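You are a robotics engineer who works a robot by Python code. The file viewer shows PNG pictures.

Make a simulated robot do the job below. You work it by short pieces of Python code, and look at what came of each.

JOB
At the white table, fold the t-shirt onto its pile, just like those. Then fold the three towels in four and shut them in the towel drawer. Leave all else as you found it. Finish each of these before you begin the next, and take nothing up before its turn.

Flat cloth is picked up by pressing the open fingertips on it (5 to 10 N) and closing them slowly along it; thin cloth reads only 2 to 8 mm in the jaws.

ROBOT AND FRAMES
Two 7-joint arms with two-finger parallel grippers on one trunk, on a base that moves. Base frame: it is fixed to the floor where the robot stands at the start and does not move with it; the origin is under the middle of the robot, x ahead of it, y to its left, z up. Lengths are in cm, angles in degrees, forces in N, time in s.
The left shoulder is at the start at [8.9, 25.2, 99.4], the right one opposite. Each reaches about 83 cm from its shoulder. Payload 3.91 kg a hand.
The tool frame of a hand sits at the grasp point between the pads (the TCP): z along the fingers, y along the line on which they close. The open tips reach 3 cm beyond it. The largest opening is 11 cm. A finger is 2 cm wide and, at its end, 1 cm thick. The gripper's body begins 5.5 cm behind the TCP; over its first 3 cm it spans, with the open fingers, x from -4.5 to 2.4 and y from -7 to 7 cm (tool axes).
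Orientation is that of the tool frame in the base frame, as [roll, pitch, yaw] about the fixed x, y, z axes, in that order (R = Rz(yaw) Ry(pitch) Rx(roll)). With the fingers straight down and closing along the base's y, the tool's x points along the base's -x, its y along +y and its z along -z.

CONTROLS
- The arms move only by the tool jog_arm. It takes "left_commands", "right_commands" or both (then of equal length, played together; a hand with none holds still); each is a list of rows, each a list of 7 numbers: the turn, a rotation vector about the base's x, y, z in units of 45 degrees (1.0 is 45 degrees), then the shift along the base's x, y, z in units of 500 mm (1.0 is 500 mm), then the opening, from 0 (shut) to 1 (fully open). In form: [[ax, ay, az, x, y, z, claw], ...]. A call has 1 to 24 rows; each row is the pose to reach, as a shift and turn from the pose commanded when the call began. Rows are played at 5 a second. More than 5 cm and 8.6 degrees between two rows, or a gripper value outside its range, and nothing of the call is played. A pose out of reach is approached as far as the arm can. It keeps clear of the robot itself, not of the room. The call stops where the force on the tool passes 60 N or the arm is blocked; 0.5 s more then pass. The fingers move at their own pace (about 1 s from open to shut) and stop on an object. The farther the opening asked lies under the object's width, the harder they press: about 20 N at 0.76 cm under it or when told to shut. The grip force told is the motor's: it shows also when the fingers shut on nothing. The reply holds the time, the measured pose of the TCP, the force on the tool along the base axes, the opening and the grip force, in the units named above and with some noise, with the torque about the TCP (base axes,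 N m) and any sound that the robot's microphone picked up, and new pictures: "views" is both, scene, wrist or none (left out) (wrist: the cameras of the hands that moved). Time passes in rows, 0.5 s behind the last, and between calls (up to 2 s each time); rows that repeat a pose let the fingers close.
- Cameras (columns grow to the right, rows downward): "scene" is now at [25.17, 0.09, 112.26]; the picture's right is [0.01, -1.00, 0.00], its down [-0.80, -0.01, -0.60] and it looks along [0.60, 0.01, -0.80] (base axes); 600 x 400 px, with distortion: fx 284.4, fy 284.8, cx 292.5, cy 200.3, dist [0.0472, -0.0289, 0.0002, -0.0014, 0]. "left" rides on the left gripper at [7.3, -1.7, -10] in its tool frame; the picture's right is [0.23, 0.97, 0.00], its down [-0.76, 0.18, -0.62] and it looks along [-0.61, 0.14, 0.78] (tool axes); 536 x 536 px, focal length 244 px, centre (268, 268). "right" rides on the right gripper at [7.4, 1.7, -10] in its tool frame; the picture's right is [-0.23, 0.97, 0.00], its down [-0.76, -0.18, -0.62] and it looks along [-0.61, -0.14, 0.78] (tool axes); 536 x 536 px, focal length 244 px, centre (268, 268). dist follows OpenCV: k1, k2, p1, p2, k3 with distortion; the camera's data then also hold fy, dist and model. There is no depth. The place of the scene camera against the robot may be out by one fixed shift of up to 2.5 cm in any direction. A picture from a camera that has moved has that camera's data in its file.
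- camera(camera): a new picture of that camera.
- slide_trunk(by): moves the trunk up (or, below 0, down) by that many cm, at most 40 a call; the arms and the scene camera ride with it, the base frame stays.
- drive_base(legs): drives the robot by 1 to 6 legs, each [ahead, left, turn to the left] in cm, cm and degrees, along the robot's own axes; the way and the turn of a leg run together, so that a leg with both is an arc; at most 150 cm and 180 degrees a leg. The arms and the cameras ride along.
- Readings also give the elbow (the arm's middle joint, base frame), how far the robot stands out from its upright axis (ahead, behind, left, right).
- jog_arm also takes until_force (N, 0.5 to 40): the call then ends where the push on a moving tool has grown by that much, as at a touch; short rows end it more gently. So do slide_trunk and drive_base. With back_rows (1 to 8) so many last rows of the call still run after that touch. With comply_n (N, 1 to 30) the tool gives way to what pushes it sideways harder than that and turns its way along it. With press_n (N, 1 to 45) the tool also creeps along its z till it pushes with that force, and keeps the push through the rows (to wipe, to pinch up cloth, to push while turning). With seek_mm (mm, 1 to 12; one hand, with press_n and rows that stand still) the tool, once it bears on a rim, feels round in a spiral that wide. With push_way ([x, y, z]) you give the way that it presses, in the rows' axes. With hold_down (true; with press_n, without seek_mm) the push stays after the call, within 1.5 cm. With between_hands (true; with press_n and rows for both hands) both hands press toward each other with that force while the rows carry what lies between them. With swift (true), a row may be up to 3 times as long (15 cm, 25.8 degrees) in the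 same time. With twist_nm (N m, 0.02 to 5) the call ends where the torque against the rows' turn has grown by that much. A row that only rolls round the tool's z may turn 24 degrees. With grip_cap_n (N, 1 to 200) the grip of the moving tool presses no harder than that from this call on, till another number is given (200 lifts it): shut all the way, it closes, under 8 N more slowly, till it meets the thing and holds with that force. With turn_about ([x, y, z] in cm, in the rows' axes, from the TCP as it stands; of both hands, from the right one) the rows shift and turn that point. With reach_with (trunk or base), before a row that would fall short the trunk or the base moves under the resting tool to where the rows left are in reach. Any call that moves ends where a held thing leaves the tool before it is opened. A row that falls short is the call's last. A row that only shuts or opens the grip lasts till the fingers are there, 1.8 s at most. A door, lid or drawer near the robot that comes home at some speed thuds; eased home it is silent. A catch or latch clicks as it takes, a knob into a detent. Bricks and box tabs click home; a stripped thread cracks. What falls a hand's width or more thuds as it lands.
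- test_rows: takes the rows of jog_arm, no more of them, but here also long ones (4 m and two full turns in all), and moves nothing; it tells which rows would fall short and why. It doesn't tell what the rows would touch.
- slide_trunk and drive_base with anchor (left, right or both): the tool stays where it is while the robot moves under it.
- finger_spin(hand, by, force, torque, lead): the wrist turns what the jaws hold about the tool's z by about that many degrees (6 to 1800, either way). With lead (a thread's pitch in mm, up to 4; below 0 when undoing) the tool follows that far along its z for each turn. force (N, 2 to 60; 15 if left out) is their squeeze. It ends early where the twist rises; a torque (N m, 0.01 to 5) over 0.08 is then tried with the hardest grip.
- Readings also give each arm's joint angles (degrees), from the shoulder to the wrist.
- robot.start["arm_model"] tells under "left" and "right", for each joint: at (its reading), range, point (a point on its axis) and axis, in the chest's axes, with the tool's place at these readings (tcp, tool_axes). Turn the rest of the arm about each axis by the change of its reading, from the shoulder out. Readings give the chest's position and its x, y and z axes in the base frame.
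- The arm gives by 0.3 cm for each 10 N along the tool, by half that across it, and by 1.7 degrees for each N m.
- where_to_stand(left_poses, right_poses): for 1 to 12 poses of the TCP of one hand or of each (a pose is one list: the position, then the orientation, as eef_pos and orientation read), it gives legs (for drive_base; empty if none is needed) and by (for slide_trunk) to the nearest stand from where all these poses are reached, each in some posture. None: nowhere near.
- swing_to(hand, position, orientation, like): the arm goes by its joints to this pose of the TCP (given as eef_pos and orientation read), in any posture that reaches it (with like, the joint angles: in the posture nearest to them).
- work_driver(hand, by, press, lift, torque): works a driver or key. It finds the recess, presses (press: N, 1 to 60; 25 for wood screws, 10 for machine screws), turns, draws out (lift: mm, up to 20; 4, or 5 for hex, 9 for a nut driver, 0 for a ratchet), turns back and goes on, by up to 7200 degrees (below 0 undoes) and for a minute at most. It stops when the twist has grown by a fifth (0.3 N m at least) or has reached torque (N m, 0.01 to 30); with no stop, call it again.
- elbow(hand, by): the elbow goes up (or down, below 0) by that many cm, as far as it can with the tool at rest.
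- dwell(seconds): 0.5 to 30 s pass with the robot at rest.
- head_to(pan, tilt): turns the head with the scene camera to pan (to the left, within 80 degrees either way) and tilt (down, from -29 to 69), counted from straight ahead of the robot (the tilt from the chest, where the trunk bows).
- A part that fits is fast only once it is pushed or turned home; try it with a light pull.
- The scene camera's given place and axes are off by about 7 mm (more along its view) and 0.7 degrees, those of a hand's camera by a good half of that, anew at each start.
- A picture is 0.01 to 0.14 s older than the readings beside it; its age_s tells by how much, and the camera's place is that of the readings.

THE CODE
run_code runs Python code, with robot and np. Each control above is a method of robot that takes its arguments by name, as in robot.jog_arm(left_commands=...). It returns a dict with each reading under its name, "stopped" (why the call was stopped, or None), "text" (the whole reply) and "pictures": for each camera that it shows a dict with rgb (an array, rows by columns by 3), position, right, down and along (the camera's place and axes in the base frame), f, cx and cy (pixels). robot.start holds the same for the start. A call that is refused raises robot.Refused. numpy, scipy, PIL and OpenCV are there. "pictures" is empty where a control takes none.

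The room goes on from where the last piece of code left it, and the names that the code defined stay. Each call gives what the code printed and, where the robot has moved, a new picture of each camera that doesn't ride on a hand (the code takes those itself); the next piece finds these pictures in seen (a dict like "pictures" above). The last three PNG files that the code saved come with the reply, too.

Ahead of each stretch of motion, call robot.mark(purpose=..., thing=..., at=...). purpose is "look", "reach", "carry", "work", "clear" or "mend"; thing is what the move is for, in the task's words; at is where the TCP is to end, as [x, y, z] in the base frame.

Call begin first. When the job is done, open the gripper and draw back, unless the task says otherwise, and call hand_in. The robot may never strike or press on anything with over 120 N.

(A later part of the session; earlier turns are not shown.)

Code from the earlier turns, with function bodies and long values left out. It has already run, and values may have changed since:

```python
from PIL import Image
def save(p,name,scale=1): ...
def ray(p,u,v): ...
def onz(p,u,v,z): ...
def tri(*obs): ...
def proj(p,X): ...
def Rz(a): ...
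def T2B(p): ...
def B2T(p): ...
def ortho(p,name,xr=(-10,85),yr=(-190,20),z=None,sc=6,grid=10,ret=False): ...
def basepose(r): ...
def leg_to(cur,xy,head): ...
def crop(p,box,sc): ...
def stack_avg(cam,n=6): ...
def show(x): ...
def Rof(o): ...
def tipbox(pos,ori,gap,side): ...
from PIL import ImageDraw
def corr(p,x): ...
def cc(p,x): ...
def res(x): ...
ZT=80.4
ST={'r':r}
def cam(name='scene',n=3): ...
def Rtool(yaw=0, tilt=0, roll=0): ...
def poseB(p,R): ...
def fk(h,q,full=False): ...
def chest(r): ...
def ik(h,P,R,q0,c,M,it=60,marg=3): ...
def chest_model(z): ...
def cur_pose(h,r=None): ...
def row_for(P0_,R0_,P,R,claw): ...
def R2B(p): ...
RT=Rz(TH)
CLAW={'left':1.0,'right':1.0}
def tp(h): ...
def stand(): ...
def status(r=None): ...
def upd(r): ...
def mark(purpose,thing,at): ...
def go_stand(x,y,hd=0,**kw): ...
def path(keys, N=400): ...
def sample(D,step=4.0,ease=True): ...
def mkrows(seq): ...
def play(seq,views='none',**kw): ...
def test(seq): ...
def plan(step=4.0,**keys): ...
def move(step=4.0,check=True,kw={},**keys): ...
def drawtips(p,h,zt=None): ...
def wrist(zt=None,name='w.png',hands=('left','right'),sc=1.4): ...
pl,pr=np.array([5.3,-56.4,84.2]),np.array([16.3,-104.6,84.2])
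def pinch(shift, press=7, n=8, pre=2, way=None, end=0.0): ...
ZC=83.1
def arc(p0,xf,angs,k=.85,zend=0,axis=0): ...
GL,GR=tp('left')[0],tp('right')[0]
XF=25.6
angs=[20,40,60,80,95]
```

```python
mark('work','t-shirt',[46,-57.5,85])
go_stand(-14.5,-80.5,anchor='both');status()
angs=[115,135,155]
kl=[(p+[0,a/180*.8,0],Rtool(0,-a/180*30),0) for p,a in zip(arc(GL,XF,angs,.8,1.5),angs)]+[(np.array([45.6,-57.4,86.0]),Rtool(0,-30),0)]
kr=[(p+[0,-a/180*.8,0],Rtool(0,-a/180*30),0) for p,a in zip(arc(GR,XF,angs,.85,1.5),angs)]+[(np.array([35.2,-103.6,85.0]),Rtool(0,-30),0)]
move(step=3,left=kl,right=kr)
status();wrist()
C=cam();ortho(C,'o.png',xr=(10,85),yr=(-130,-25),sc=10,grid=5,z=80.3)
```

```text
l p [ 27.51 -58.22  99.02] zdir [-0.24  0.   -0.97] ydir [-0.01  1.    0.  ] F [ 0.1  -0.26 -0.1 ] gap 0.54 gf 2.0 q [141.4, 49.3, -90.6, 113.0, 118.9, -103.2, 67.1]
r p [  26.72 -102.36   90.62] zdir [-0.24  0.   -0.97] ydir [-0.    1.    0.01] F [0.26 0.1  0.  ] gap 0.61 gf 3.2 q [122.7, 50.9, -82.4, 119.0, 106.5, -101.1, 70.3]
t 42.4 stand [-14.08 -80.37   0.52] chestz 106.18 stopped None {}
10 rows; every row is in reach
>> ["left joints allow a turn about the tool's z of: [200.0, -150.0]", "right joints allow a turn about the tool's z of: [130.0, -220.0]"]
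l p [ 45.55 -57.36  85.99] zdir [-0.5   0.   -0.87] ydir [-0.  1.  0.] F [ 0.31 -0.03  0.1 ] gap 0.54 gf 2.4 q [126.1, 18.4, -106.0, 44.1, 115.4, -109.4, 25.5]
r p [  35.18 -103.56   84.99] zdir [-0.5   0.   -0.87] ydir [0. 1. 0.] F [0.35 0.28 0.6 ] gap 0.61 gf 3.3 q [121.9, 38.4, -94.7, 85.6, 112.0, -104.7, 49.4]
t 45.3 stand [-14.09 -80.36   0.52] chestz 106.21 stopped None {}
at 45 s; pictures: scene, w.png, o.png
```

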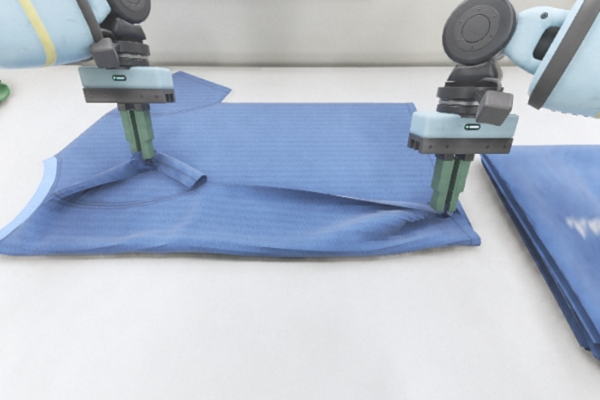

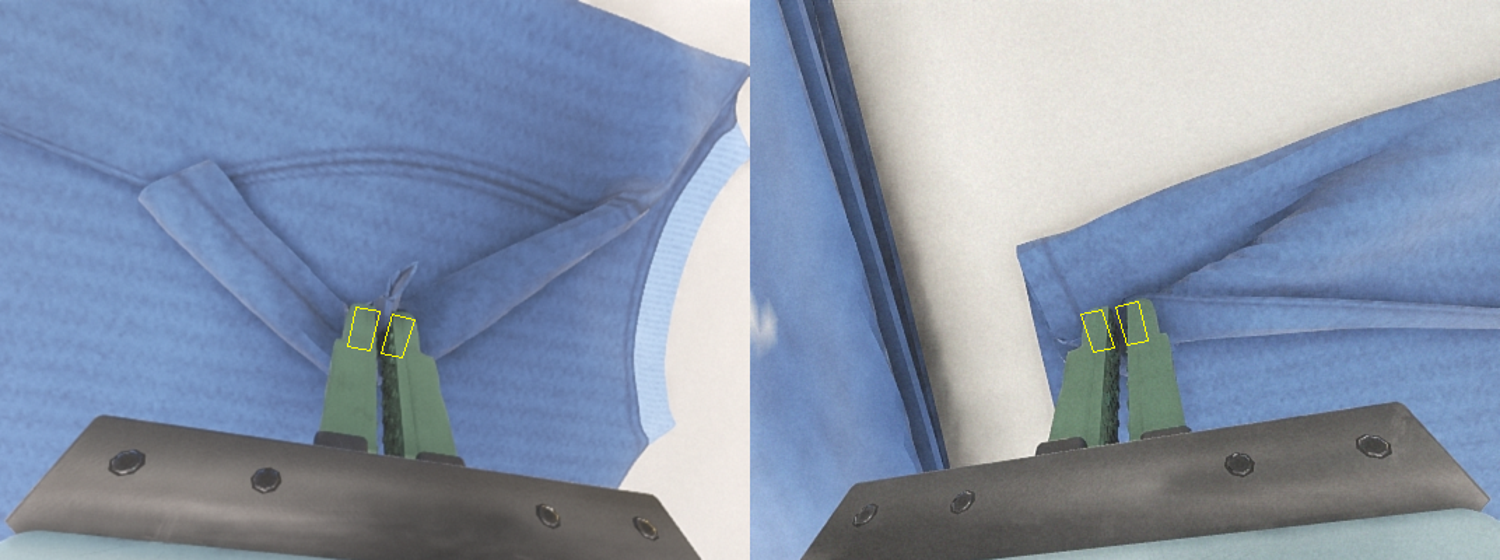

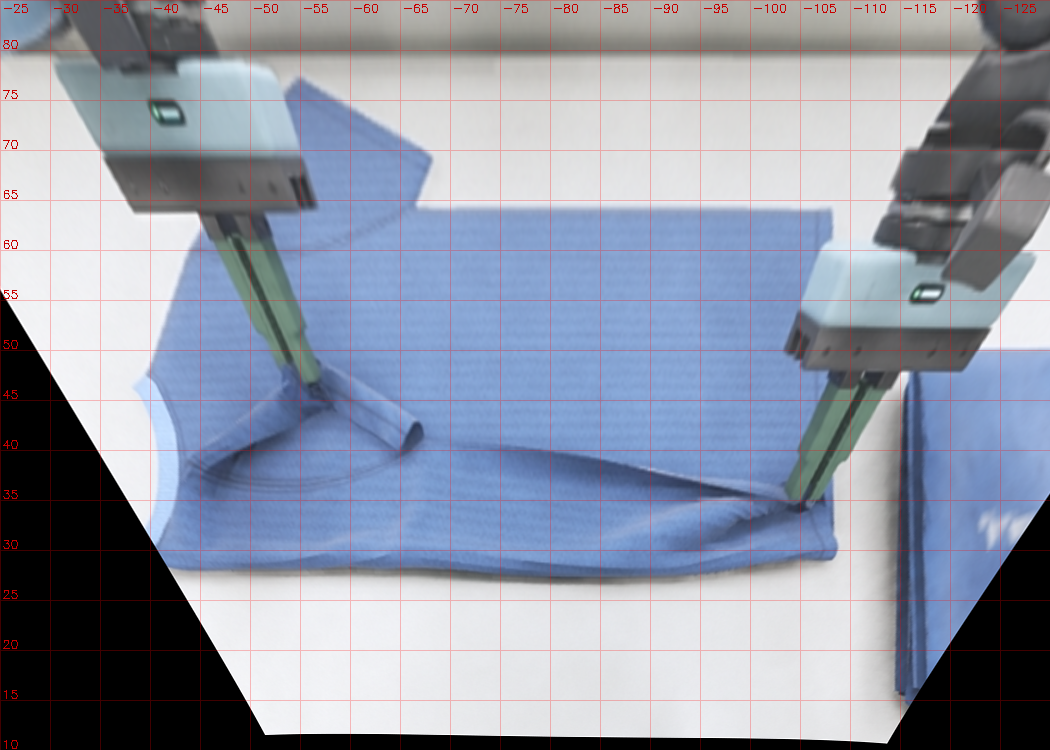

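```python
mark('mend','t-shirt',[43,-57.4,85.5])
move(step=3,left=[([39,-57.4,91],Rtool(0,-35),0),([35,-57.4,94],Rtool(0,-42),0),([39.5,-57.4,90.5],Rtool(0,-45),0),([43,-57.4,85.5],Rtool(0,-45),0)],
 right=[([31,-103.6,87],Rtool(0,-42),0),([29,-103.6,88.5],Rtool(0,-52),0),([31.5,-103.8,86.8],Rtool(0,-58),0),([33.5,-104,84.5],Rtool(0,-60),0)])
status();wrist()
C=cam();ortho(C,'o.png',xr=(10,85),yr=(-130,-25),sc=10,grid=5,z=80.6)
```

```text
10 rows; every row is in reach
>> ["left joints allow a turn about the tool's z of: [180.0, -160.0]", "right joints allow a turn about the tool's z of: [150.0, -200.0]"]
l p [ 42.94 -57.38  85.47] zdir [-0.7  -0.   -0.71] ydir [-0.  1. -0.] F [0.22 0.01 0.5 ] gap 0.54 gf 2.4 q [129.5, 8.1, -141.3, 32.9, 148.4, -115.0, 13.6]
r p [  33.5  -104.04   84.56] zdir [-0.87  0.   -0.5 ] ydir [0. 1. 0.] F [0.65 0.47 1.7 ] gap 0.61 gf 3.7 q [128.6, 24.8, -124.3, 64.7, 142.4, -115.1, 33.7]
t 47.8 stand [-14.1  -80.36   0.52] chestz 106.26 stopped None {}
at 48 s; pictures: scene, w.png, o.png
```

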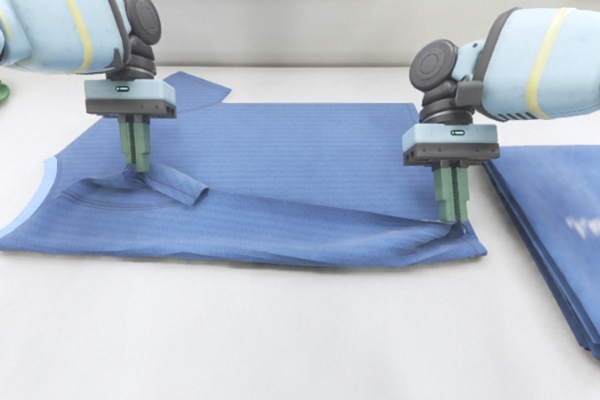

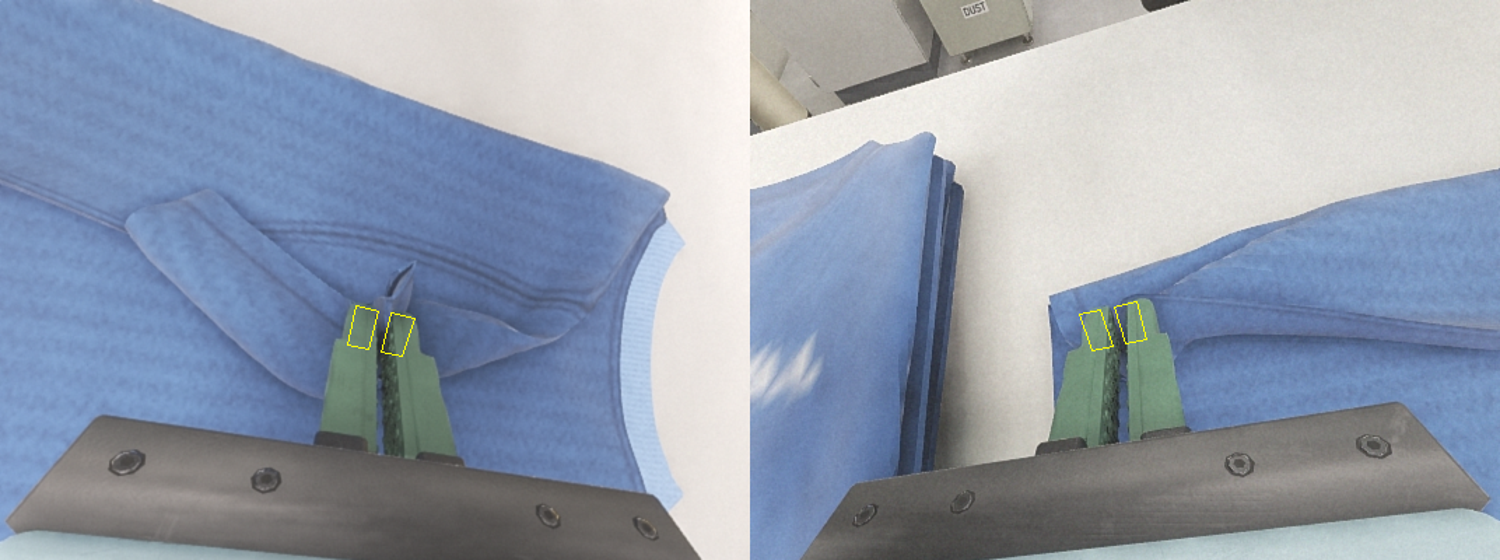

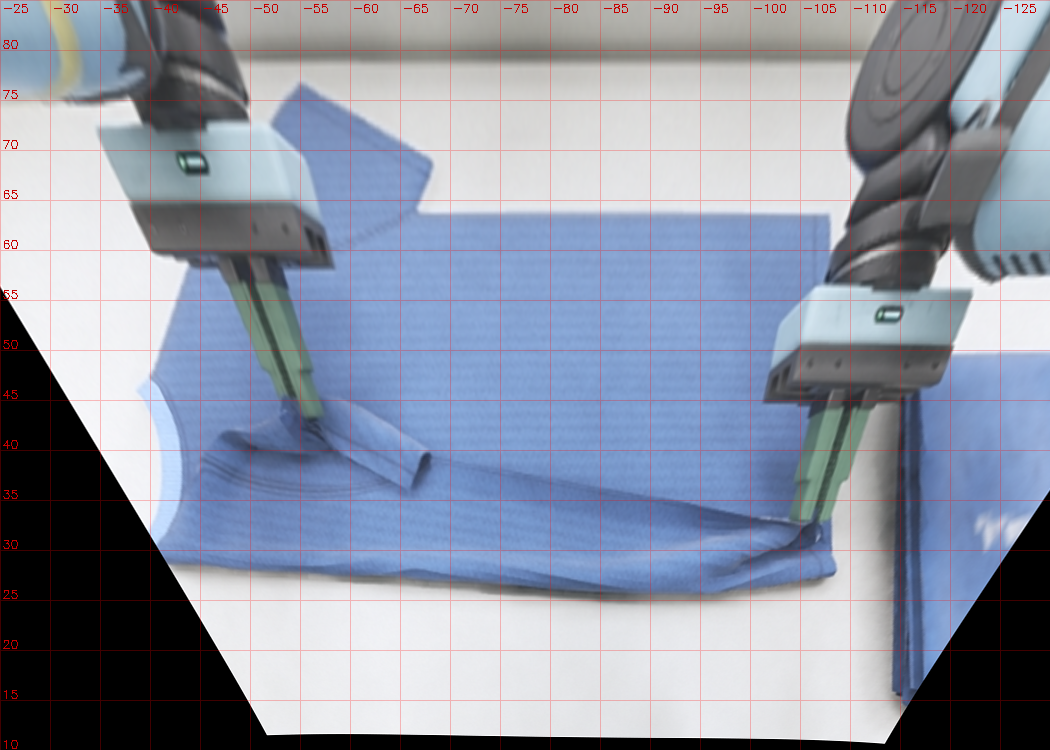

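```python
def K(tip,R,c=0): return (np.array(tip,float)-3*R[:,2],R,c)
mark('mend','t-shirt',[41.5,-55.8,85])
L=[K([34,-56.5,88.5],Rtool(0,-42)),K([26,-56,92],Rtool(0,-35)),K([19.5,-55.8,91],Rtool(0,-30)),K([26,-55.8,92.8],Rtool(0,-35)),K([33,-55.8,91],Rtool(0,-42)),K([37.5,-55.8,86.5],Rtool(0,-45)),K([39.5,-55.8,83],Rtool(0,-47))]
Rr=[K([29,-103,84.3],Rtool(0,-57)),K([26,-102.6,85.3],Rtool(0,-52)),K([23.5,-102.4,85],Rtool(0,-48)),K([25.5,-102.4,85.6],Rtool(0,-52)),K([27.8,-102.4,85],Rtool(0,-56)),K([29.3,-102.4,83.8],Rtool(0,-59)),K([30,-102.4,82.8],Rtool(0,-60))]
move(step=3.5,left=L,right=Rr)
status();wrist()
C=cam();ortho(C,'o.png',xr=(10,85),yr=(-130,-25),sc=10,grid=5,z=80.6)
```

```text
16 rows; every row is in reach
>> ["left joints allow a turn about the tool's z of: [180.0, -160.0]", "right joints allow a turn about the tool's z of: [140.0, -210.0]"]
l p [ 41.76 -55.92  85.17] zdir [-0.73 -0.   -0.68] ydir [-0.  1. -0.] F [0.04 0.09 0.7 ] gap 0.54 gf 2.2 q [130.0, 12.1, -137.2, 38.3, 144.6, -115.2, 15.8]
r p [  32.59 -102.43   84.24] zdir [-0.87 -0.   -0.5 ] ydir [-0.  1. -0.] F [0.98 0.22 1.6 ] gap 0.61 gf 3.2 q [129.1, 24.1, -124.4, 67.7, 143.7, -113.0, 36.1]
t 51.4 stand [-14.1  -80.36   0.52] chestz 106.09 stopped None {}
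at 52 s; pictures: scene, w.png, o.png
```

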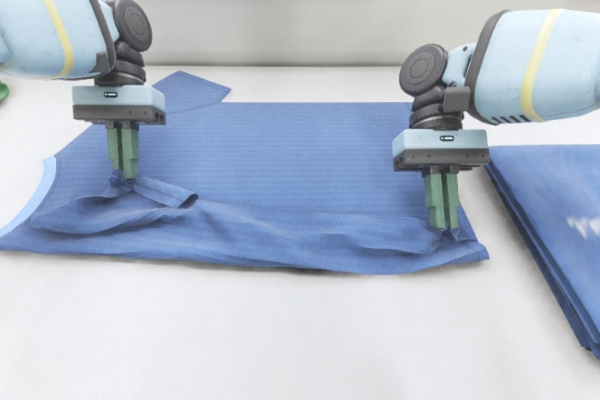

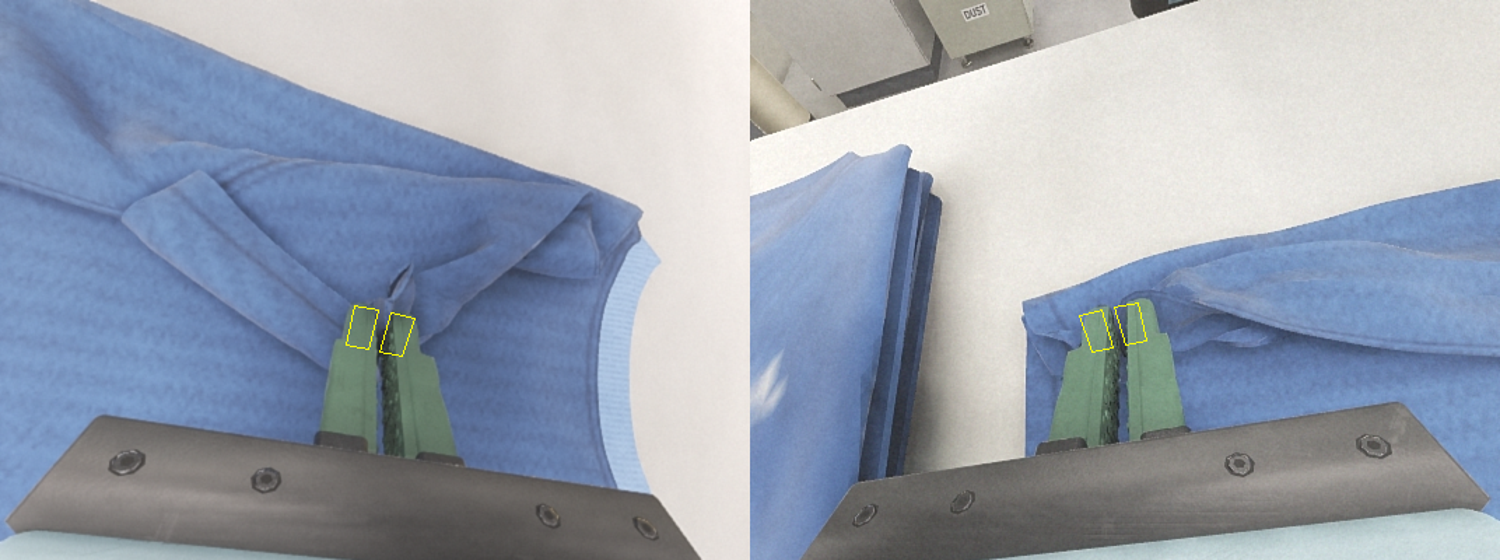

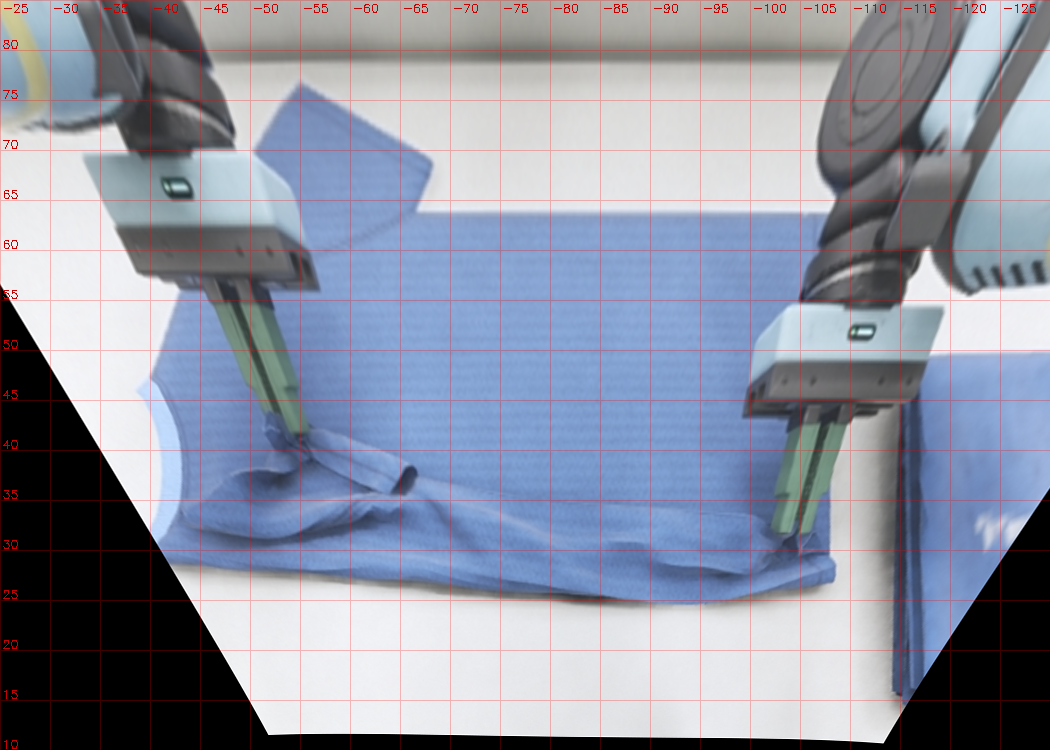

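```python
mark('mend','t-shirt',[11,-56.3,89])
L=[K([36,-56,89.5],Rtool(0,-45)),K([27,-56.3,95.5],Rtool(0,-42)),K([17,-56.3,94.5],Rtool(0,-42)),K([8.5,-56.3,87],Rtool(0,-45))]
Rr=[K([29,-102.5,85],Rtool(0,-55)),K([26,-102.6,87],Rtool(0,-50)),K([22,-102.6,86.5],Rtool(0,-45)),K([17.8,-102.6,83.3],Rtool(0,-42))]
move(step=3.5,left=L,right=Rr)
status();wrist()
C=cam();ortho(C,'o.png',xr=(5,85),yr=(-130,-25),sc=10,grid=5,z=80.4)
```

```text
13 rows; every row is in reach
>> ["left joints allow a turn about the tool's z of: [250.0, -120.0]", "right joints allow a turn about the tool's z of: [130.0, -240.0]"]
l p [ 10.64 -56.23  89.04] zdir [-0.71  0.01 -0.71] ydir [0. 1. 0.] F [ 0.63 -0.06  0.8 ] gap 0.54 gf 2.3 q [145.3, 56.7, -121.3, 134.1, 133.0, -89.1, 66.7]
r p [  19.78 -102.61   85.55] zdir [-0.67 -0.   -0.74] ydir [ 0.  1. -0.] F [0.66 0.25 0.7 ] gap 0.61 gf 3.8 q [140.2, 45.1, -121.7, 115.5, 131.2, -87.9, 58.3]
t 54.6 stand [-14.1  -80.36   0.52] chestz 106.25 stopped None {}
at 55 s; pictures: scene, w.png, o.png
```

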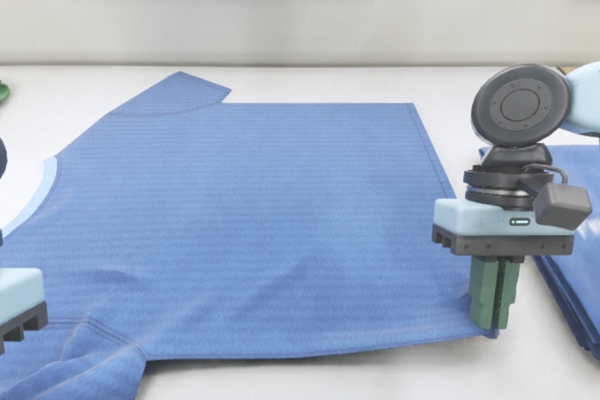

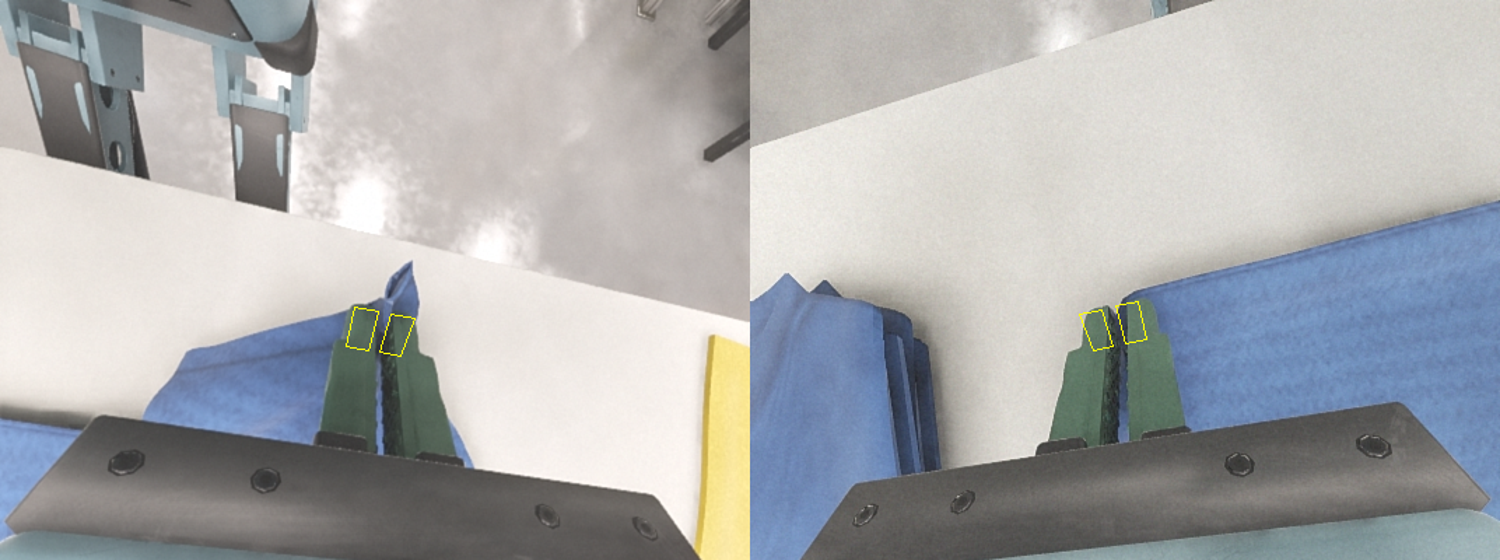

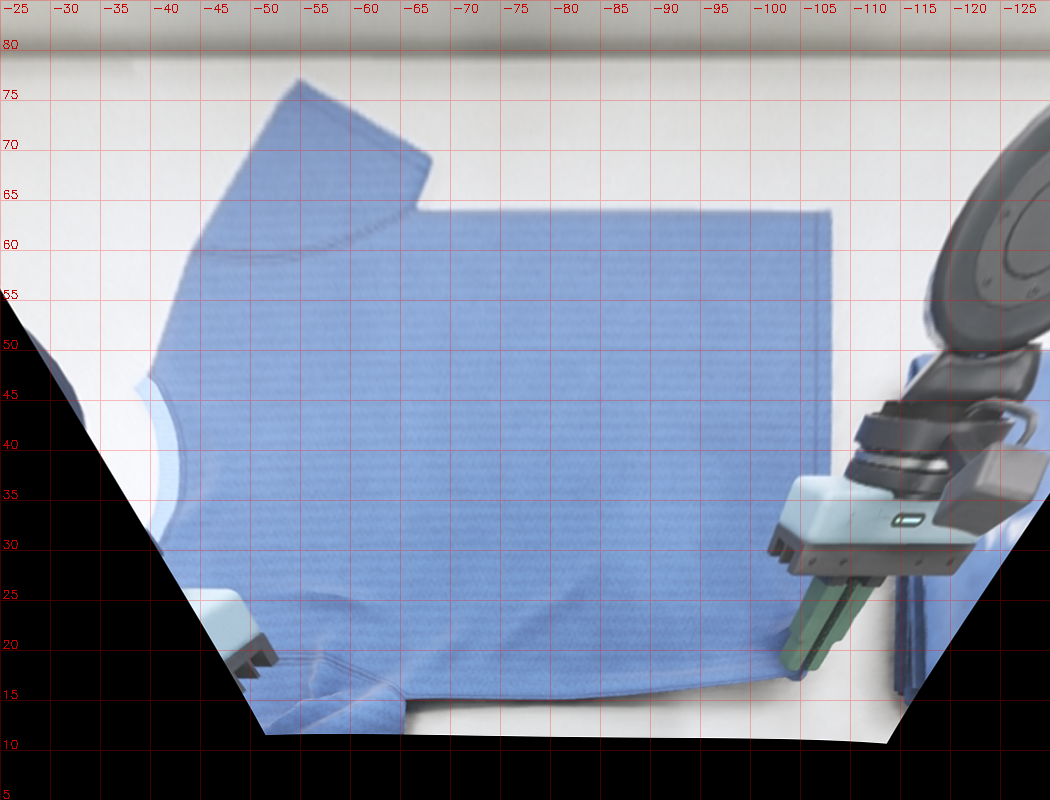

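```python
mark('work','t-shirt',[41,-56.8,85.3])
L=[K([15,-56.6,92.5],Rtool(0,-40)),K([25,-56.8,95],Rtool(0,-40)),K([33,-56.8,91.5],Rtool(0,-44)),K([37.3,-56.8,86.8],Rtool(0,-47)),K([38.8,-56.8,83.3],Rtool(0,-50))]
Rr=[K([20.5,-102.8,85.3],Rtool(0,-42)),K([24,-103,86.3],Rtool(0,-48)),K([26.8,-103.1,85.3],Rtool(0,-55)),K([28.2,-103.2,84],Rtool(0,-60)),K([28.8,-103.2,82.9],Rtool(0,-62))]
move(step=3,left=L,right=Rr)
status();wrist()
C=cam();ortho(C,'o.png',xr=(10,85),yr=(-130,-25),sc=10,grid=5,z=80.6)
```

```text
14 rows; every row is in reach
>> ["left joints allow a turn about the tool's z of: [0.0, 0.0]", "right joints allow a turn about the tool's z of: [140.0, -210.0]"]
l p [ 40.91 -56.82  85.23] zdir [-0.76 -0.   -0.65] ydir [-0.  1. -0.] F [ 0.54 -0.02  0.1 ] gap 0.54 gf 2.3 q [131.6, 9.1, -147.0, 39.3, 154.0, -114.8, 13.8]
r p [  31.45 -103.18   84.36] zdir [-0.88  0.   -0.47] ydir [ 0.  1. -0.] F [0.98 0.22 1.7 ] gap 0.61 gf 3.7 q [127.4, 27.1, -121.3, 70.5, 142.4, -114.2, 38.8]
t 58.4 stand [-14.1  -80.36   0.52] chestz 106.21 stopped None {}
at 59 s; pictures: scene, w.png, o.png
```

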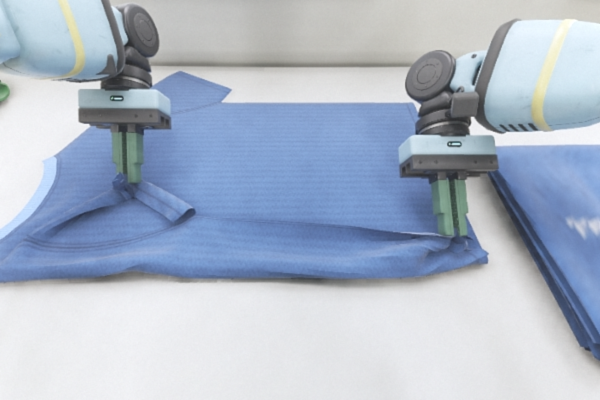

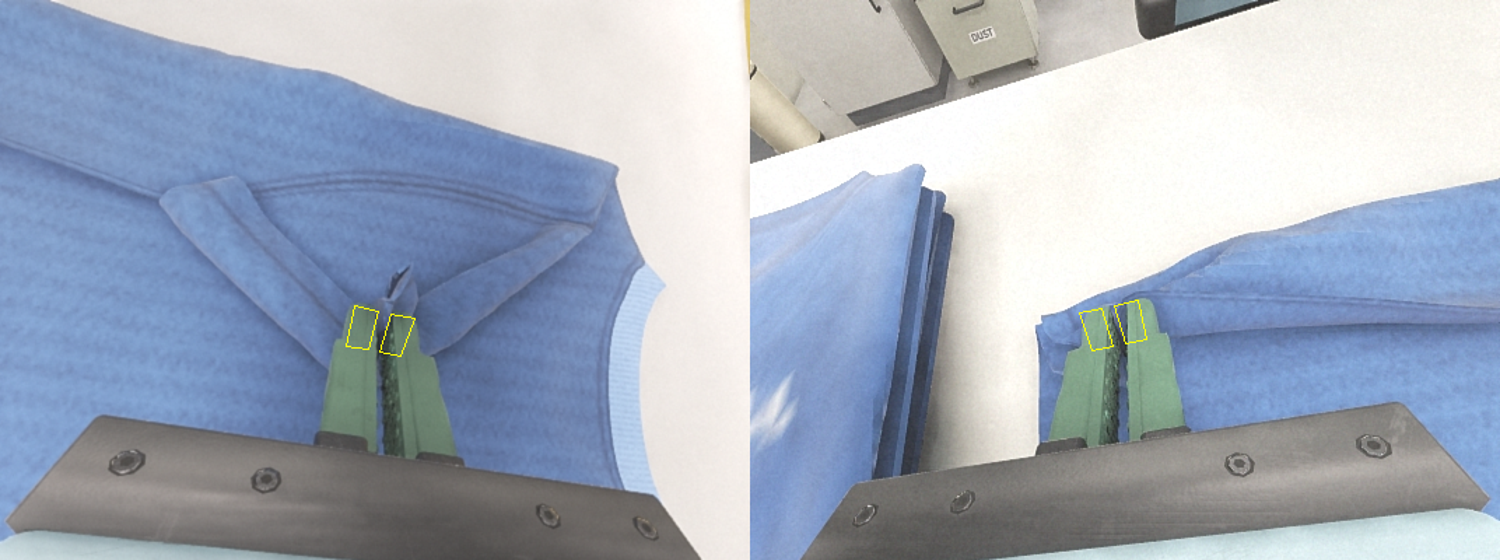

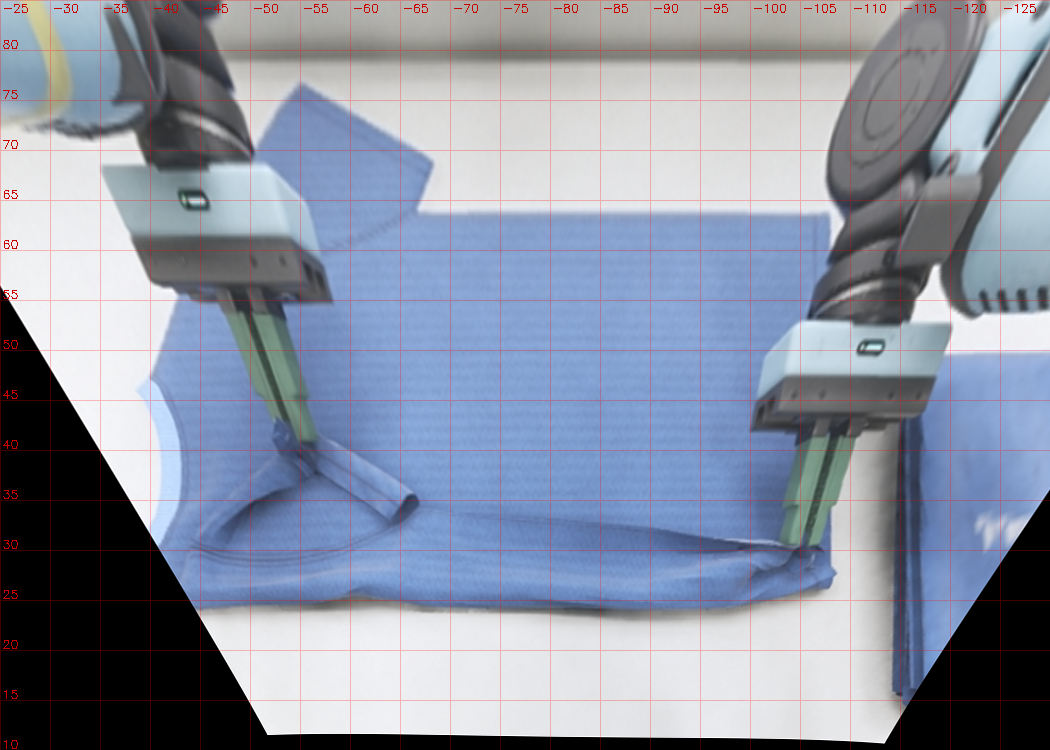

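```python
mark('work','t-shirt',[44,-56.8,85.5])
L=[K([40.3,-56.8,83.4],Rtool(0,-47)),K([41.6,-56.8,83.6],Rtool(0,-45)),K([41.8,-56.4,83.6],Rtool(0,-45),.15),K([42.6,-56,83.6],Rtool(0,-43),.3),K([44,-55.8,84],Rtool(0,-39),.4),K([46,-55.8,85],Rtool(0,-33),.4),K([48,-55.8,88],Rtool(0,-26),.4),K([50,-55.8,91],Rtool(0,-19),.4)]
Rr=[K([29.4,-103.2,83],Rtool(0,-62)),K([30,-103.2,83.2],Rtool(0,-62)),K([30.3,-103.6,83.2],Rtool(0,-62),.15),K([31.3,-104.1,83.2],Rtool(0,-61),.3),K([33,-104.4,83.4],Rtool(0,-57),.4),K([35.5,-104.4,84.5],Rtool(0,-50),.4),K([38,-104.4,87.5],Rtool(0,-43),.4),K([40,-104.4,90.5],Rtool(0,-36),.4)]
play({'left':L[:2],'right':Rr[:2]}) if False else None
seq={'left':L,'right':Rr};test(seq)
play(seq)
status();wrist()
C=cam();ortho(C,'o.png',xr=(10,85),yr=(-130,-25),sc=10,grid=5,z=80.6)
```

```text
8 rows; left hand would fall short: row 1, 2, 3, 4, 5, 6 (row 1: joint 3, 6 at its end (1 is at the shoulder); short by 1.8 cm and 2.0 degrees; another posture of the arm reaches the last pose; with reach_with the robot looks for a place from which the rows are in reach)
>> ['left hand out of reach, approached as far as the arm can: row 1 (row 1: joint 3, 6 at its end (1 is at the shoulder); short by 1.8 cm and 2.0 degrees)', "left joints allow a turn about the tool's z of: [180.0, -150.0]", "right joints allow a turn about the tool's z of: [140.0, -210.0]"]
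l p [ 40.92 -56.81  85.22] zdir [-0.76 -0.   -0.65] ydir [-0.  1. -0.] F [0.75 0.21 0.3 ] gap 0.54 gf 2.9 q [131.8, 9.2, -146.8, 39.7, 153.8, -114.6, 14.0]
r p [  32.08 -103.14   84.29] zdir [-0.88 -0.   -0.47] ydir [-0.01  1.    0.  ] F [0.88 0.26 1.6 ] gap 0.61 gf 3.6 q [126.9, 26.1, -120.9, 68.3, 141.9, -115.3, 37.4]
t 59.2 stand [-14.09 -80.36   0.52] chestz 106.2 stopped None {}
at 59 s; pictures: scene, w.png, o.png
```

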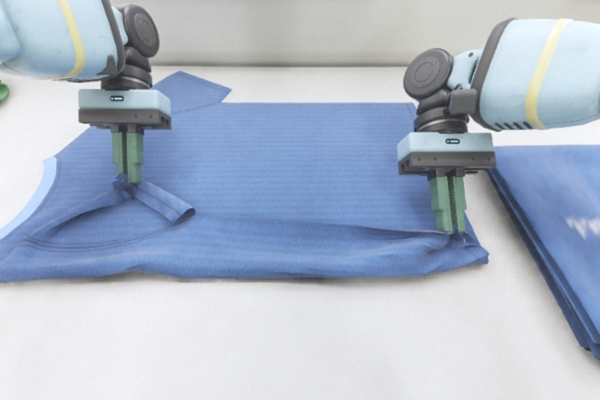

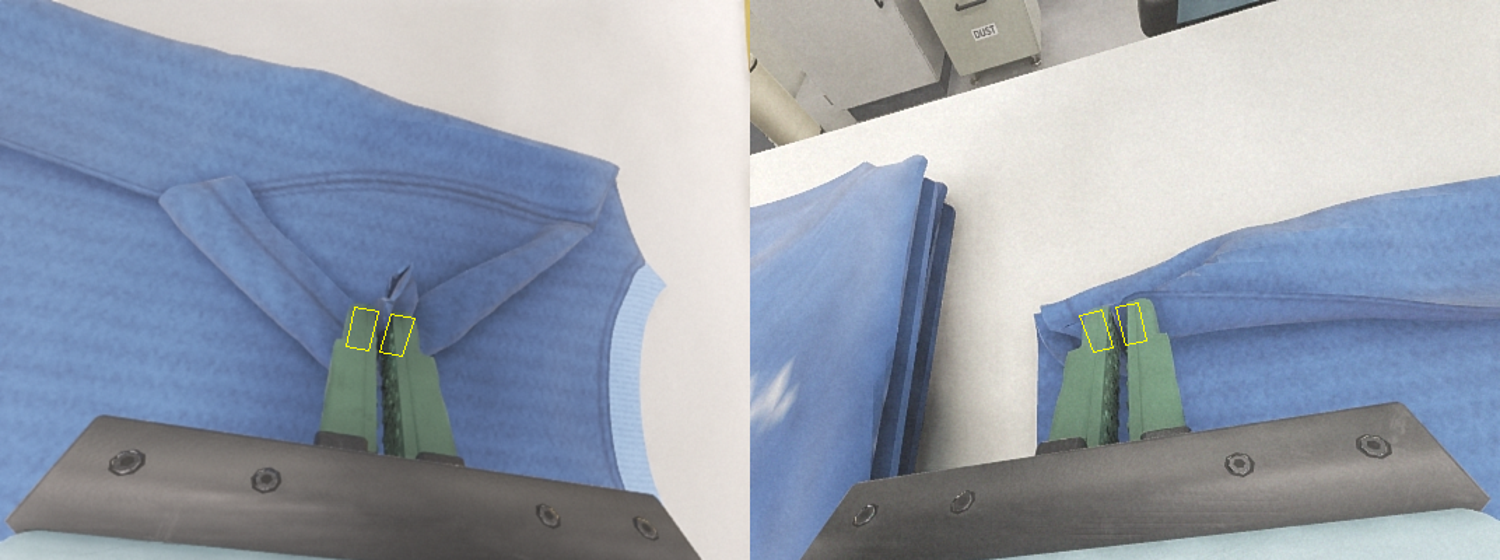

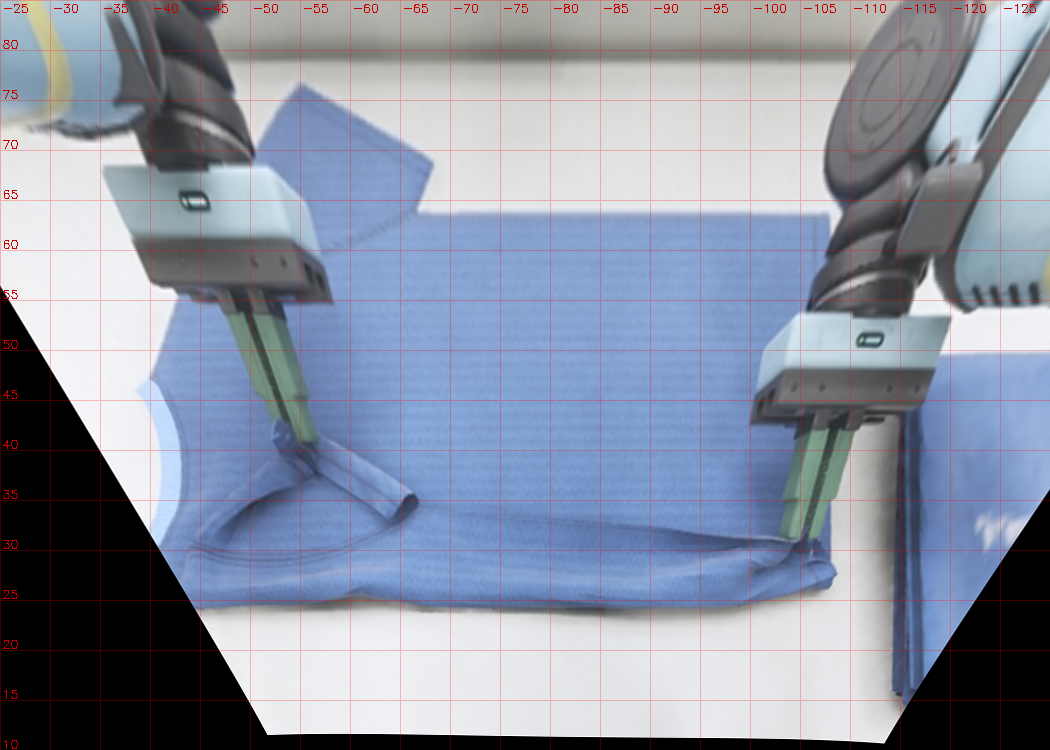

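```python
CLAW.update(left=0,right=0)
def run(seq,**kw):
    t=test(seq)
    if 'every row is in reach' not in t: print('NOT RUN');return None
    return play(seq,**kw)
L=[K([39.6,-56.8,83.3],Rtool(0,-43)),K([40.8,-56.8,83.4],Rtool(0,-39)),K([41.6,-56.8,83.5],Rtool(0,-37)),K([41.8,-56.4,83.5],Rtool(0,-36),.15),K([42.6,-56,83.4],Rtool(0,-34),.3),K([44,-55.8,83.6],Rtool(0,-30),.4),K([46,-55.8,84.5],Rtool(0,-24),.4),K([48,-55.8,87.5],Rtool(0,-17),.4),K([50,-55.8,91],Rtool(0,-10),.4)]
Rr=[K([29.7,-103.2,83],Rtool(0,-60)),K([30,-103.2,83.1],Rtool(0,-60)),K([30.2,-103.2,83.2],Rtool(0,-60)),K([30.4,-103.6,83.2],Rtool(0,-59),.15),K([31.3,-104.1,83.2],Rtool(0,-58),.3),K([33,-104.4,83.4],Rtool(0,-54),.4),K([35.5,-104.4,84.5],Rtool(0,-47),.4),K([38,-104.4,87.5],Rtool(0,-40),.4),K([40,-104.4,90.5],Rtool(0,-33),.4)]
run({'left':L,'right':Rr})
status();wrist()
C=cam();ortho(C,'o.png',xr=(10,85),yr=(-130,-25),sc=10,grid=5,z=80.6)
```

```text
9 rows; every row is in reach
>> ["left joints allow a turn about the tool's z of: [190.0, -150.0]", "right joints allow a turn about the tool's z of: [150.0, -200.0]"]
l p [ 50.59 -55.81  94.  ] zdir [-0.18  0.   -0.98] ydir [-0.  1.  0.] F [0.13 0.05 0.6 ] gap 4.43 gf 0.1 q [143.1, 19.0, -124.5, 48.8, 126.1, -92.8, 21.7]
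r p [  41.64 -104.51   93.14] zdir [-0.55  0.   -0.84] ydir [0. 1. 0.] F [0.62 0.16 0.3 ] gap 4.39 gf 0.0 q [140.1, 24.6, -118.8, 60.1, 131.3, -109.0, 31.0]
t 61.6 stand [-14.09 -80.36   0.52] chestz 106.23 stopped None {}
at 62 s; pictures: scene, w.png, o.png
```

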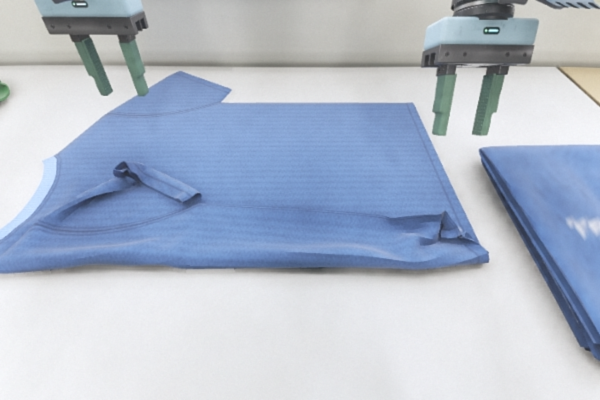

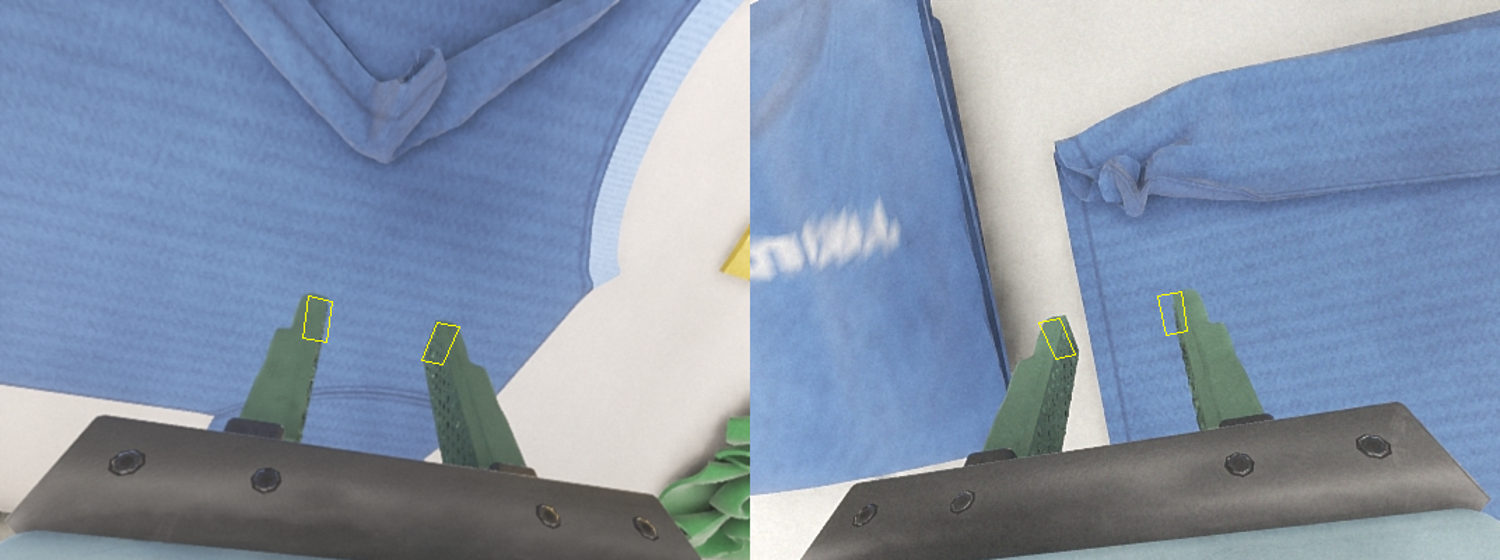

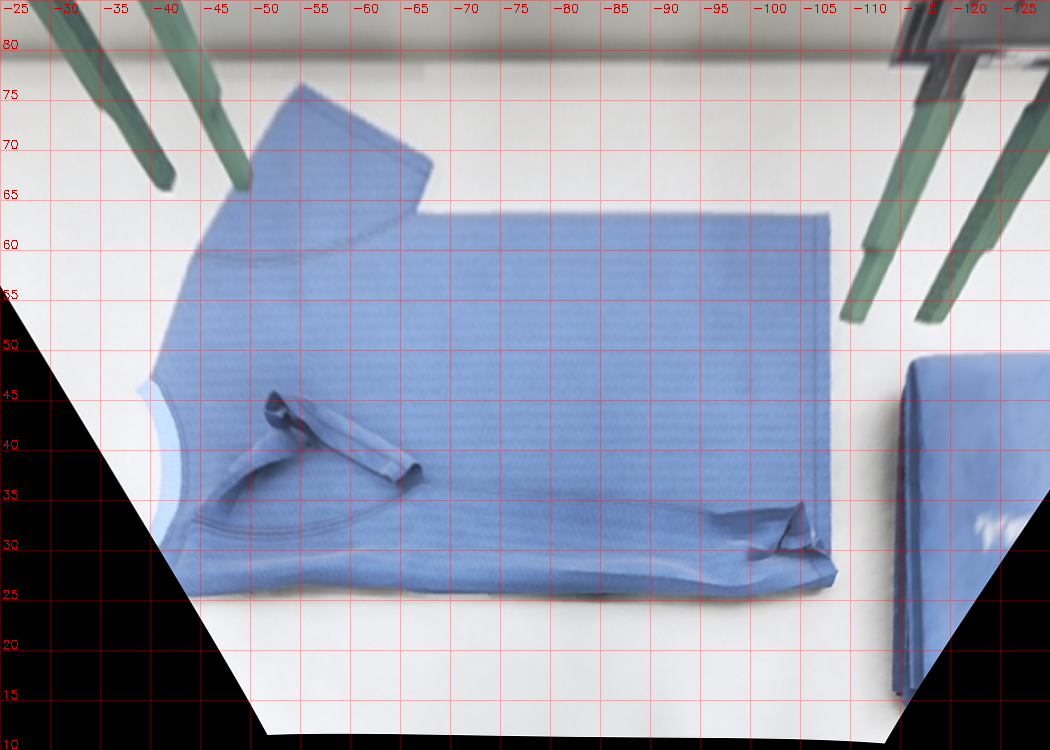

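```python
mark('work','t-shirt',[51,-54.7,84.3])
L=[([42,-55,91],Rtool(0,-3),0.05),([37.5,-55.2,86.5],Rtool(),0),([38,-55.2,84.3],Rtool(),0)]
Rr=[([33,-102.5,90],Rtool(0,-12),0.05),([27.6,-101.8,86.2],Rtool(),0),([27.8,-102.2,84.0],Rtool(),0)]
move(step=3.5,left=L,right=Rr)
status();wrist()
move(step=1.6,left=[([50,-54.7,84.3],Rtool(),0),([52.5,-54.7,86.5],Rtool(0,3),0.1),([55,-55,91],Rtool(0,8),.3)],right=[([36.5,-107,84.0],Rtool(),0),([39,-107.5,86.3],Rtool(0,3),0.1),([43,-107,91],Rtool(0,8),.3)])
status();wrist(name='w2.png')
C=cam();ortho(C,'o.png',xr=(10,85),yr=(-130,-25),sc=10,grid=5,z=80.6)
```

```text
7 rows; every row is in reach
>> ["left joints allow a turn about the tool's z of: [220.0, -120.0]", "right joints allow a turn about the tool's z of: [100.0, -240.0]"]
l p [ 37.96 -55.18  84.29] zdir [-0.  0. -1.] ydir [0. 1. 0.] F [ 0.05 -0.13  0.  ] gap 0.0 gf 15.7 q [143.0, 44.9, -120.5, 103.3, 100.8, -71.8, 52.3]
r p [  27.75 -102.12   83.97] zdir [-0.   -0.01 -1.  ] ydir [ 0.    1.   -0.01] F [ 0.09 -0.04  0.5 ] gap 0.0 gf 15.7 q [146.8, 48.0, -122.4, 126.5, 94.7, -69.8, 73.3]
t 63.5 stand [-14.09 -80.36   0.52] chestz 106.25 stopped None {}
15 rows; every row is in reach
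>> ["left joints allow a turn about the tool's z of: [200.0, -150.0]", "right joints allow a turn about the tool's z of: [130.0, -220.0]"]
l p [ 54.96 -55.02  90.99] zdir [ 0.14 -0.   -0.99] ydir [-0.    1.   -0.01] F [ 0.08 -0.8   0.  ] gap 3.13 gf 0.0 q [138.5, 26.0, -114.1, 57.9, 107.5, -76.3, 28.3]
r p [  43.08 -107.04   91.  ] zdir [ 0.14  0.01 -0.99] ydir [-0.    1.    0.01] F [ 0.09 -0.04  0.  ] gap 3.38 gf 0.0 q [148.2, 44.6, -117.5, 97.0, 101.0, -73.6, 48.0]
t 67.2 stand [-14.1  -80.36   0.52] chestz 106.17 stopped None {}
at 67 s; pictures: scene, w.png, w2.png, o.png
```

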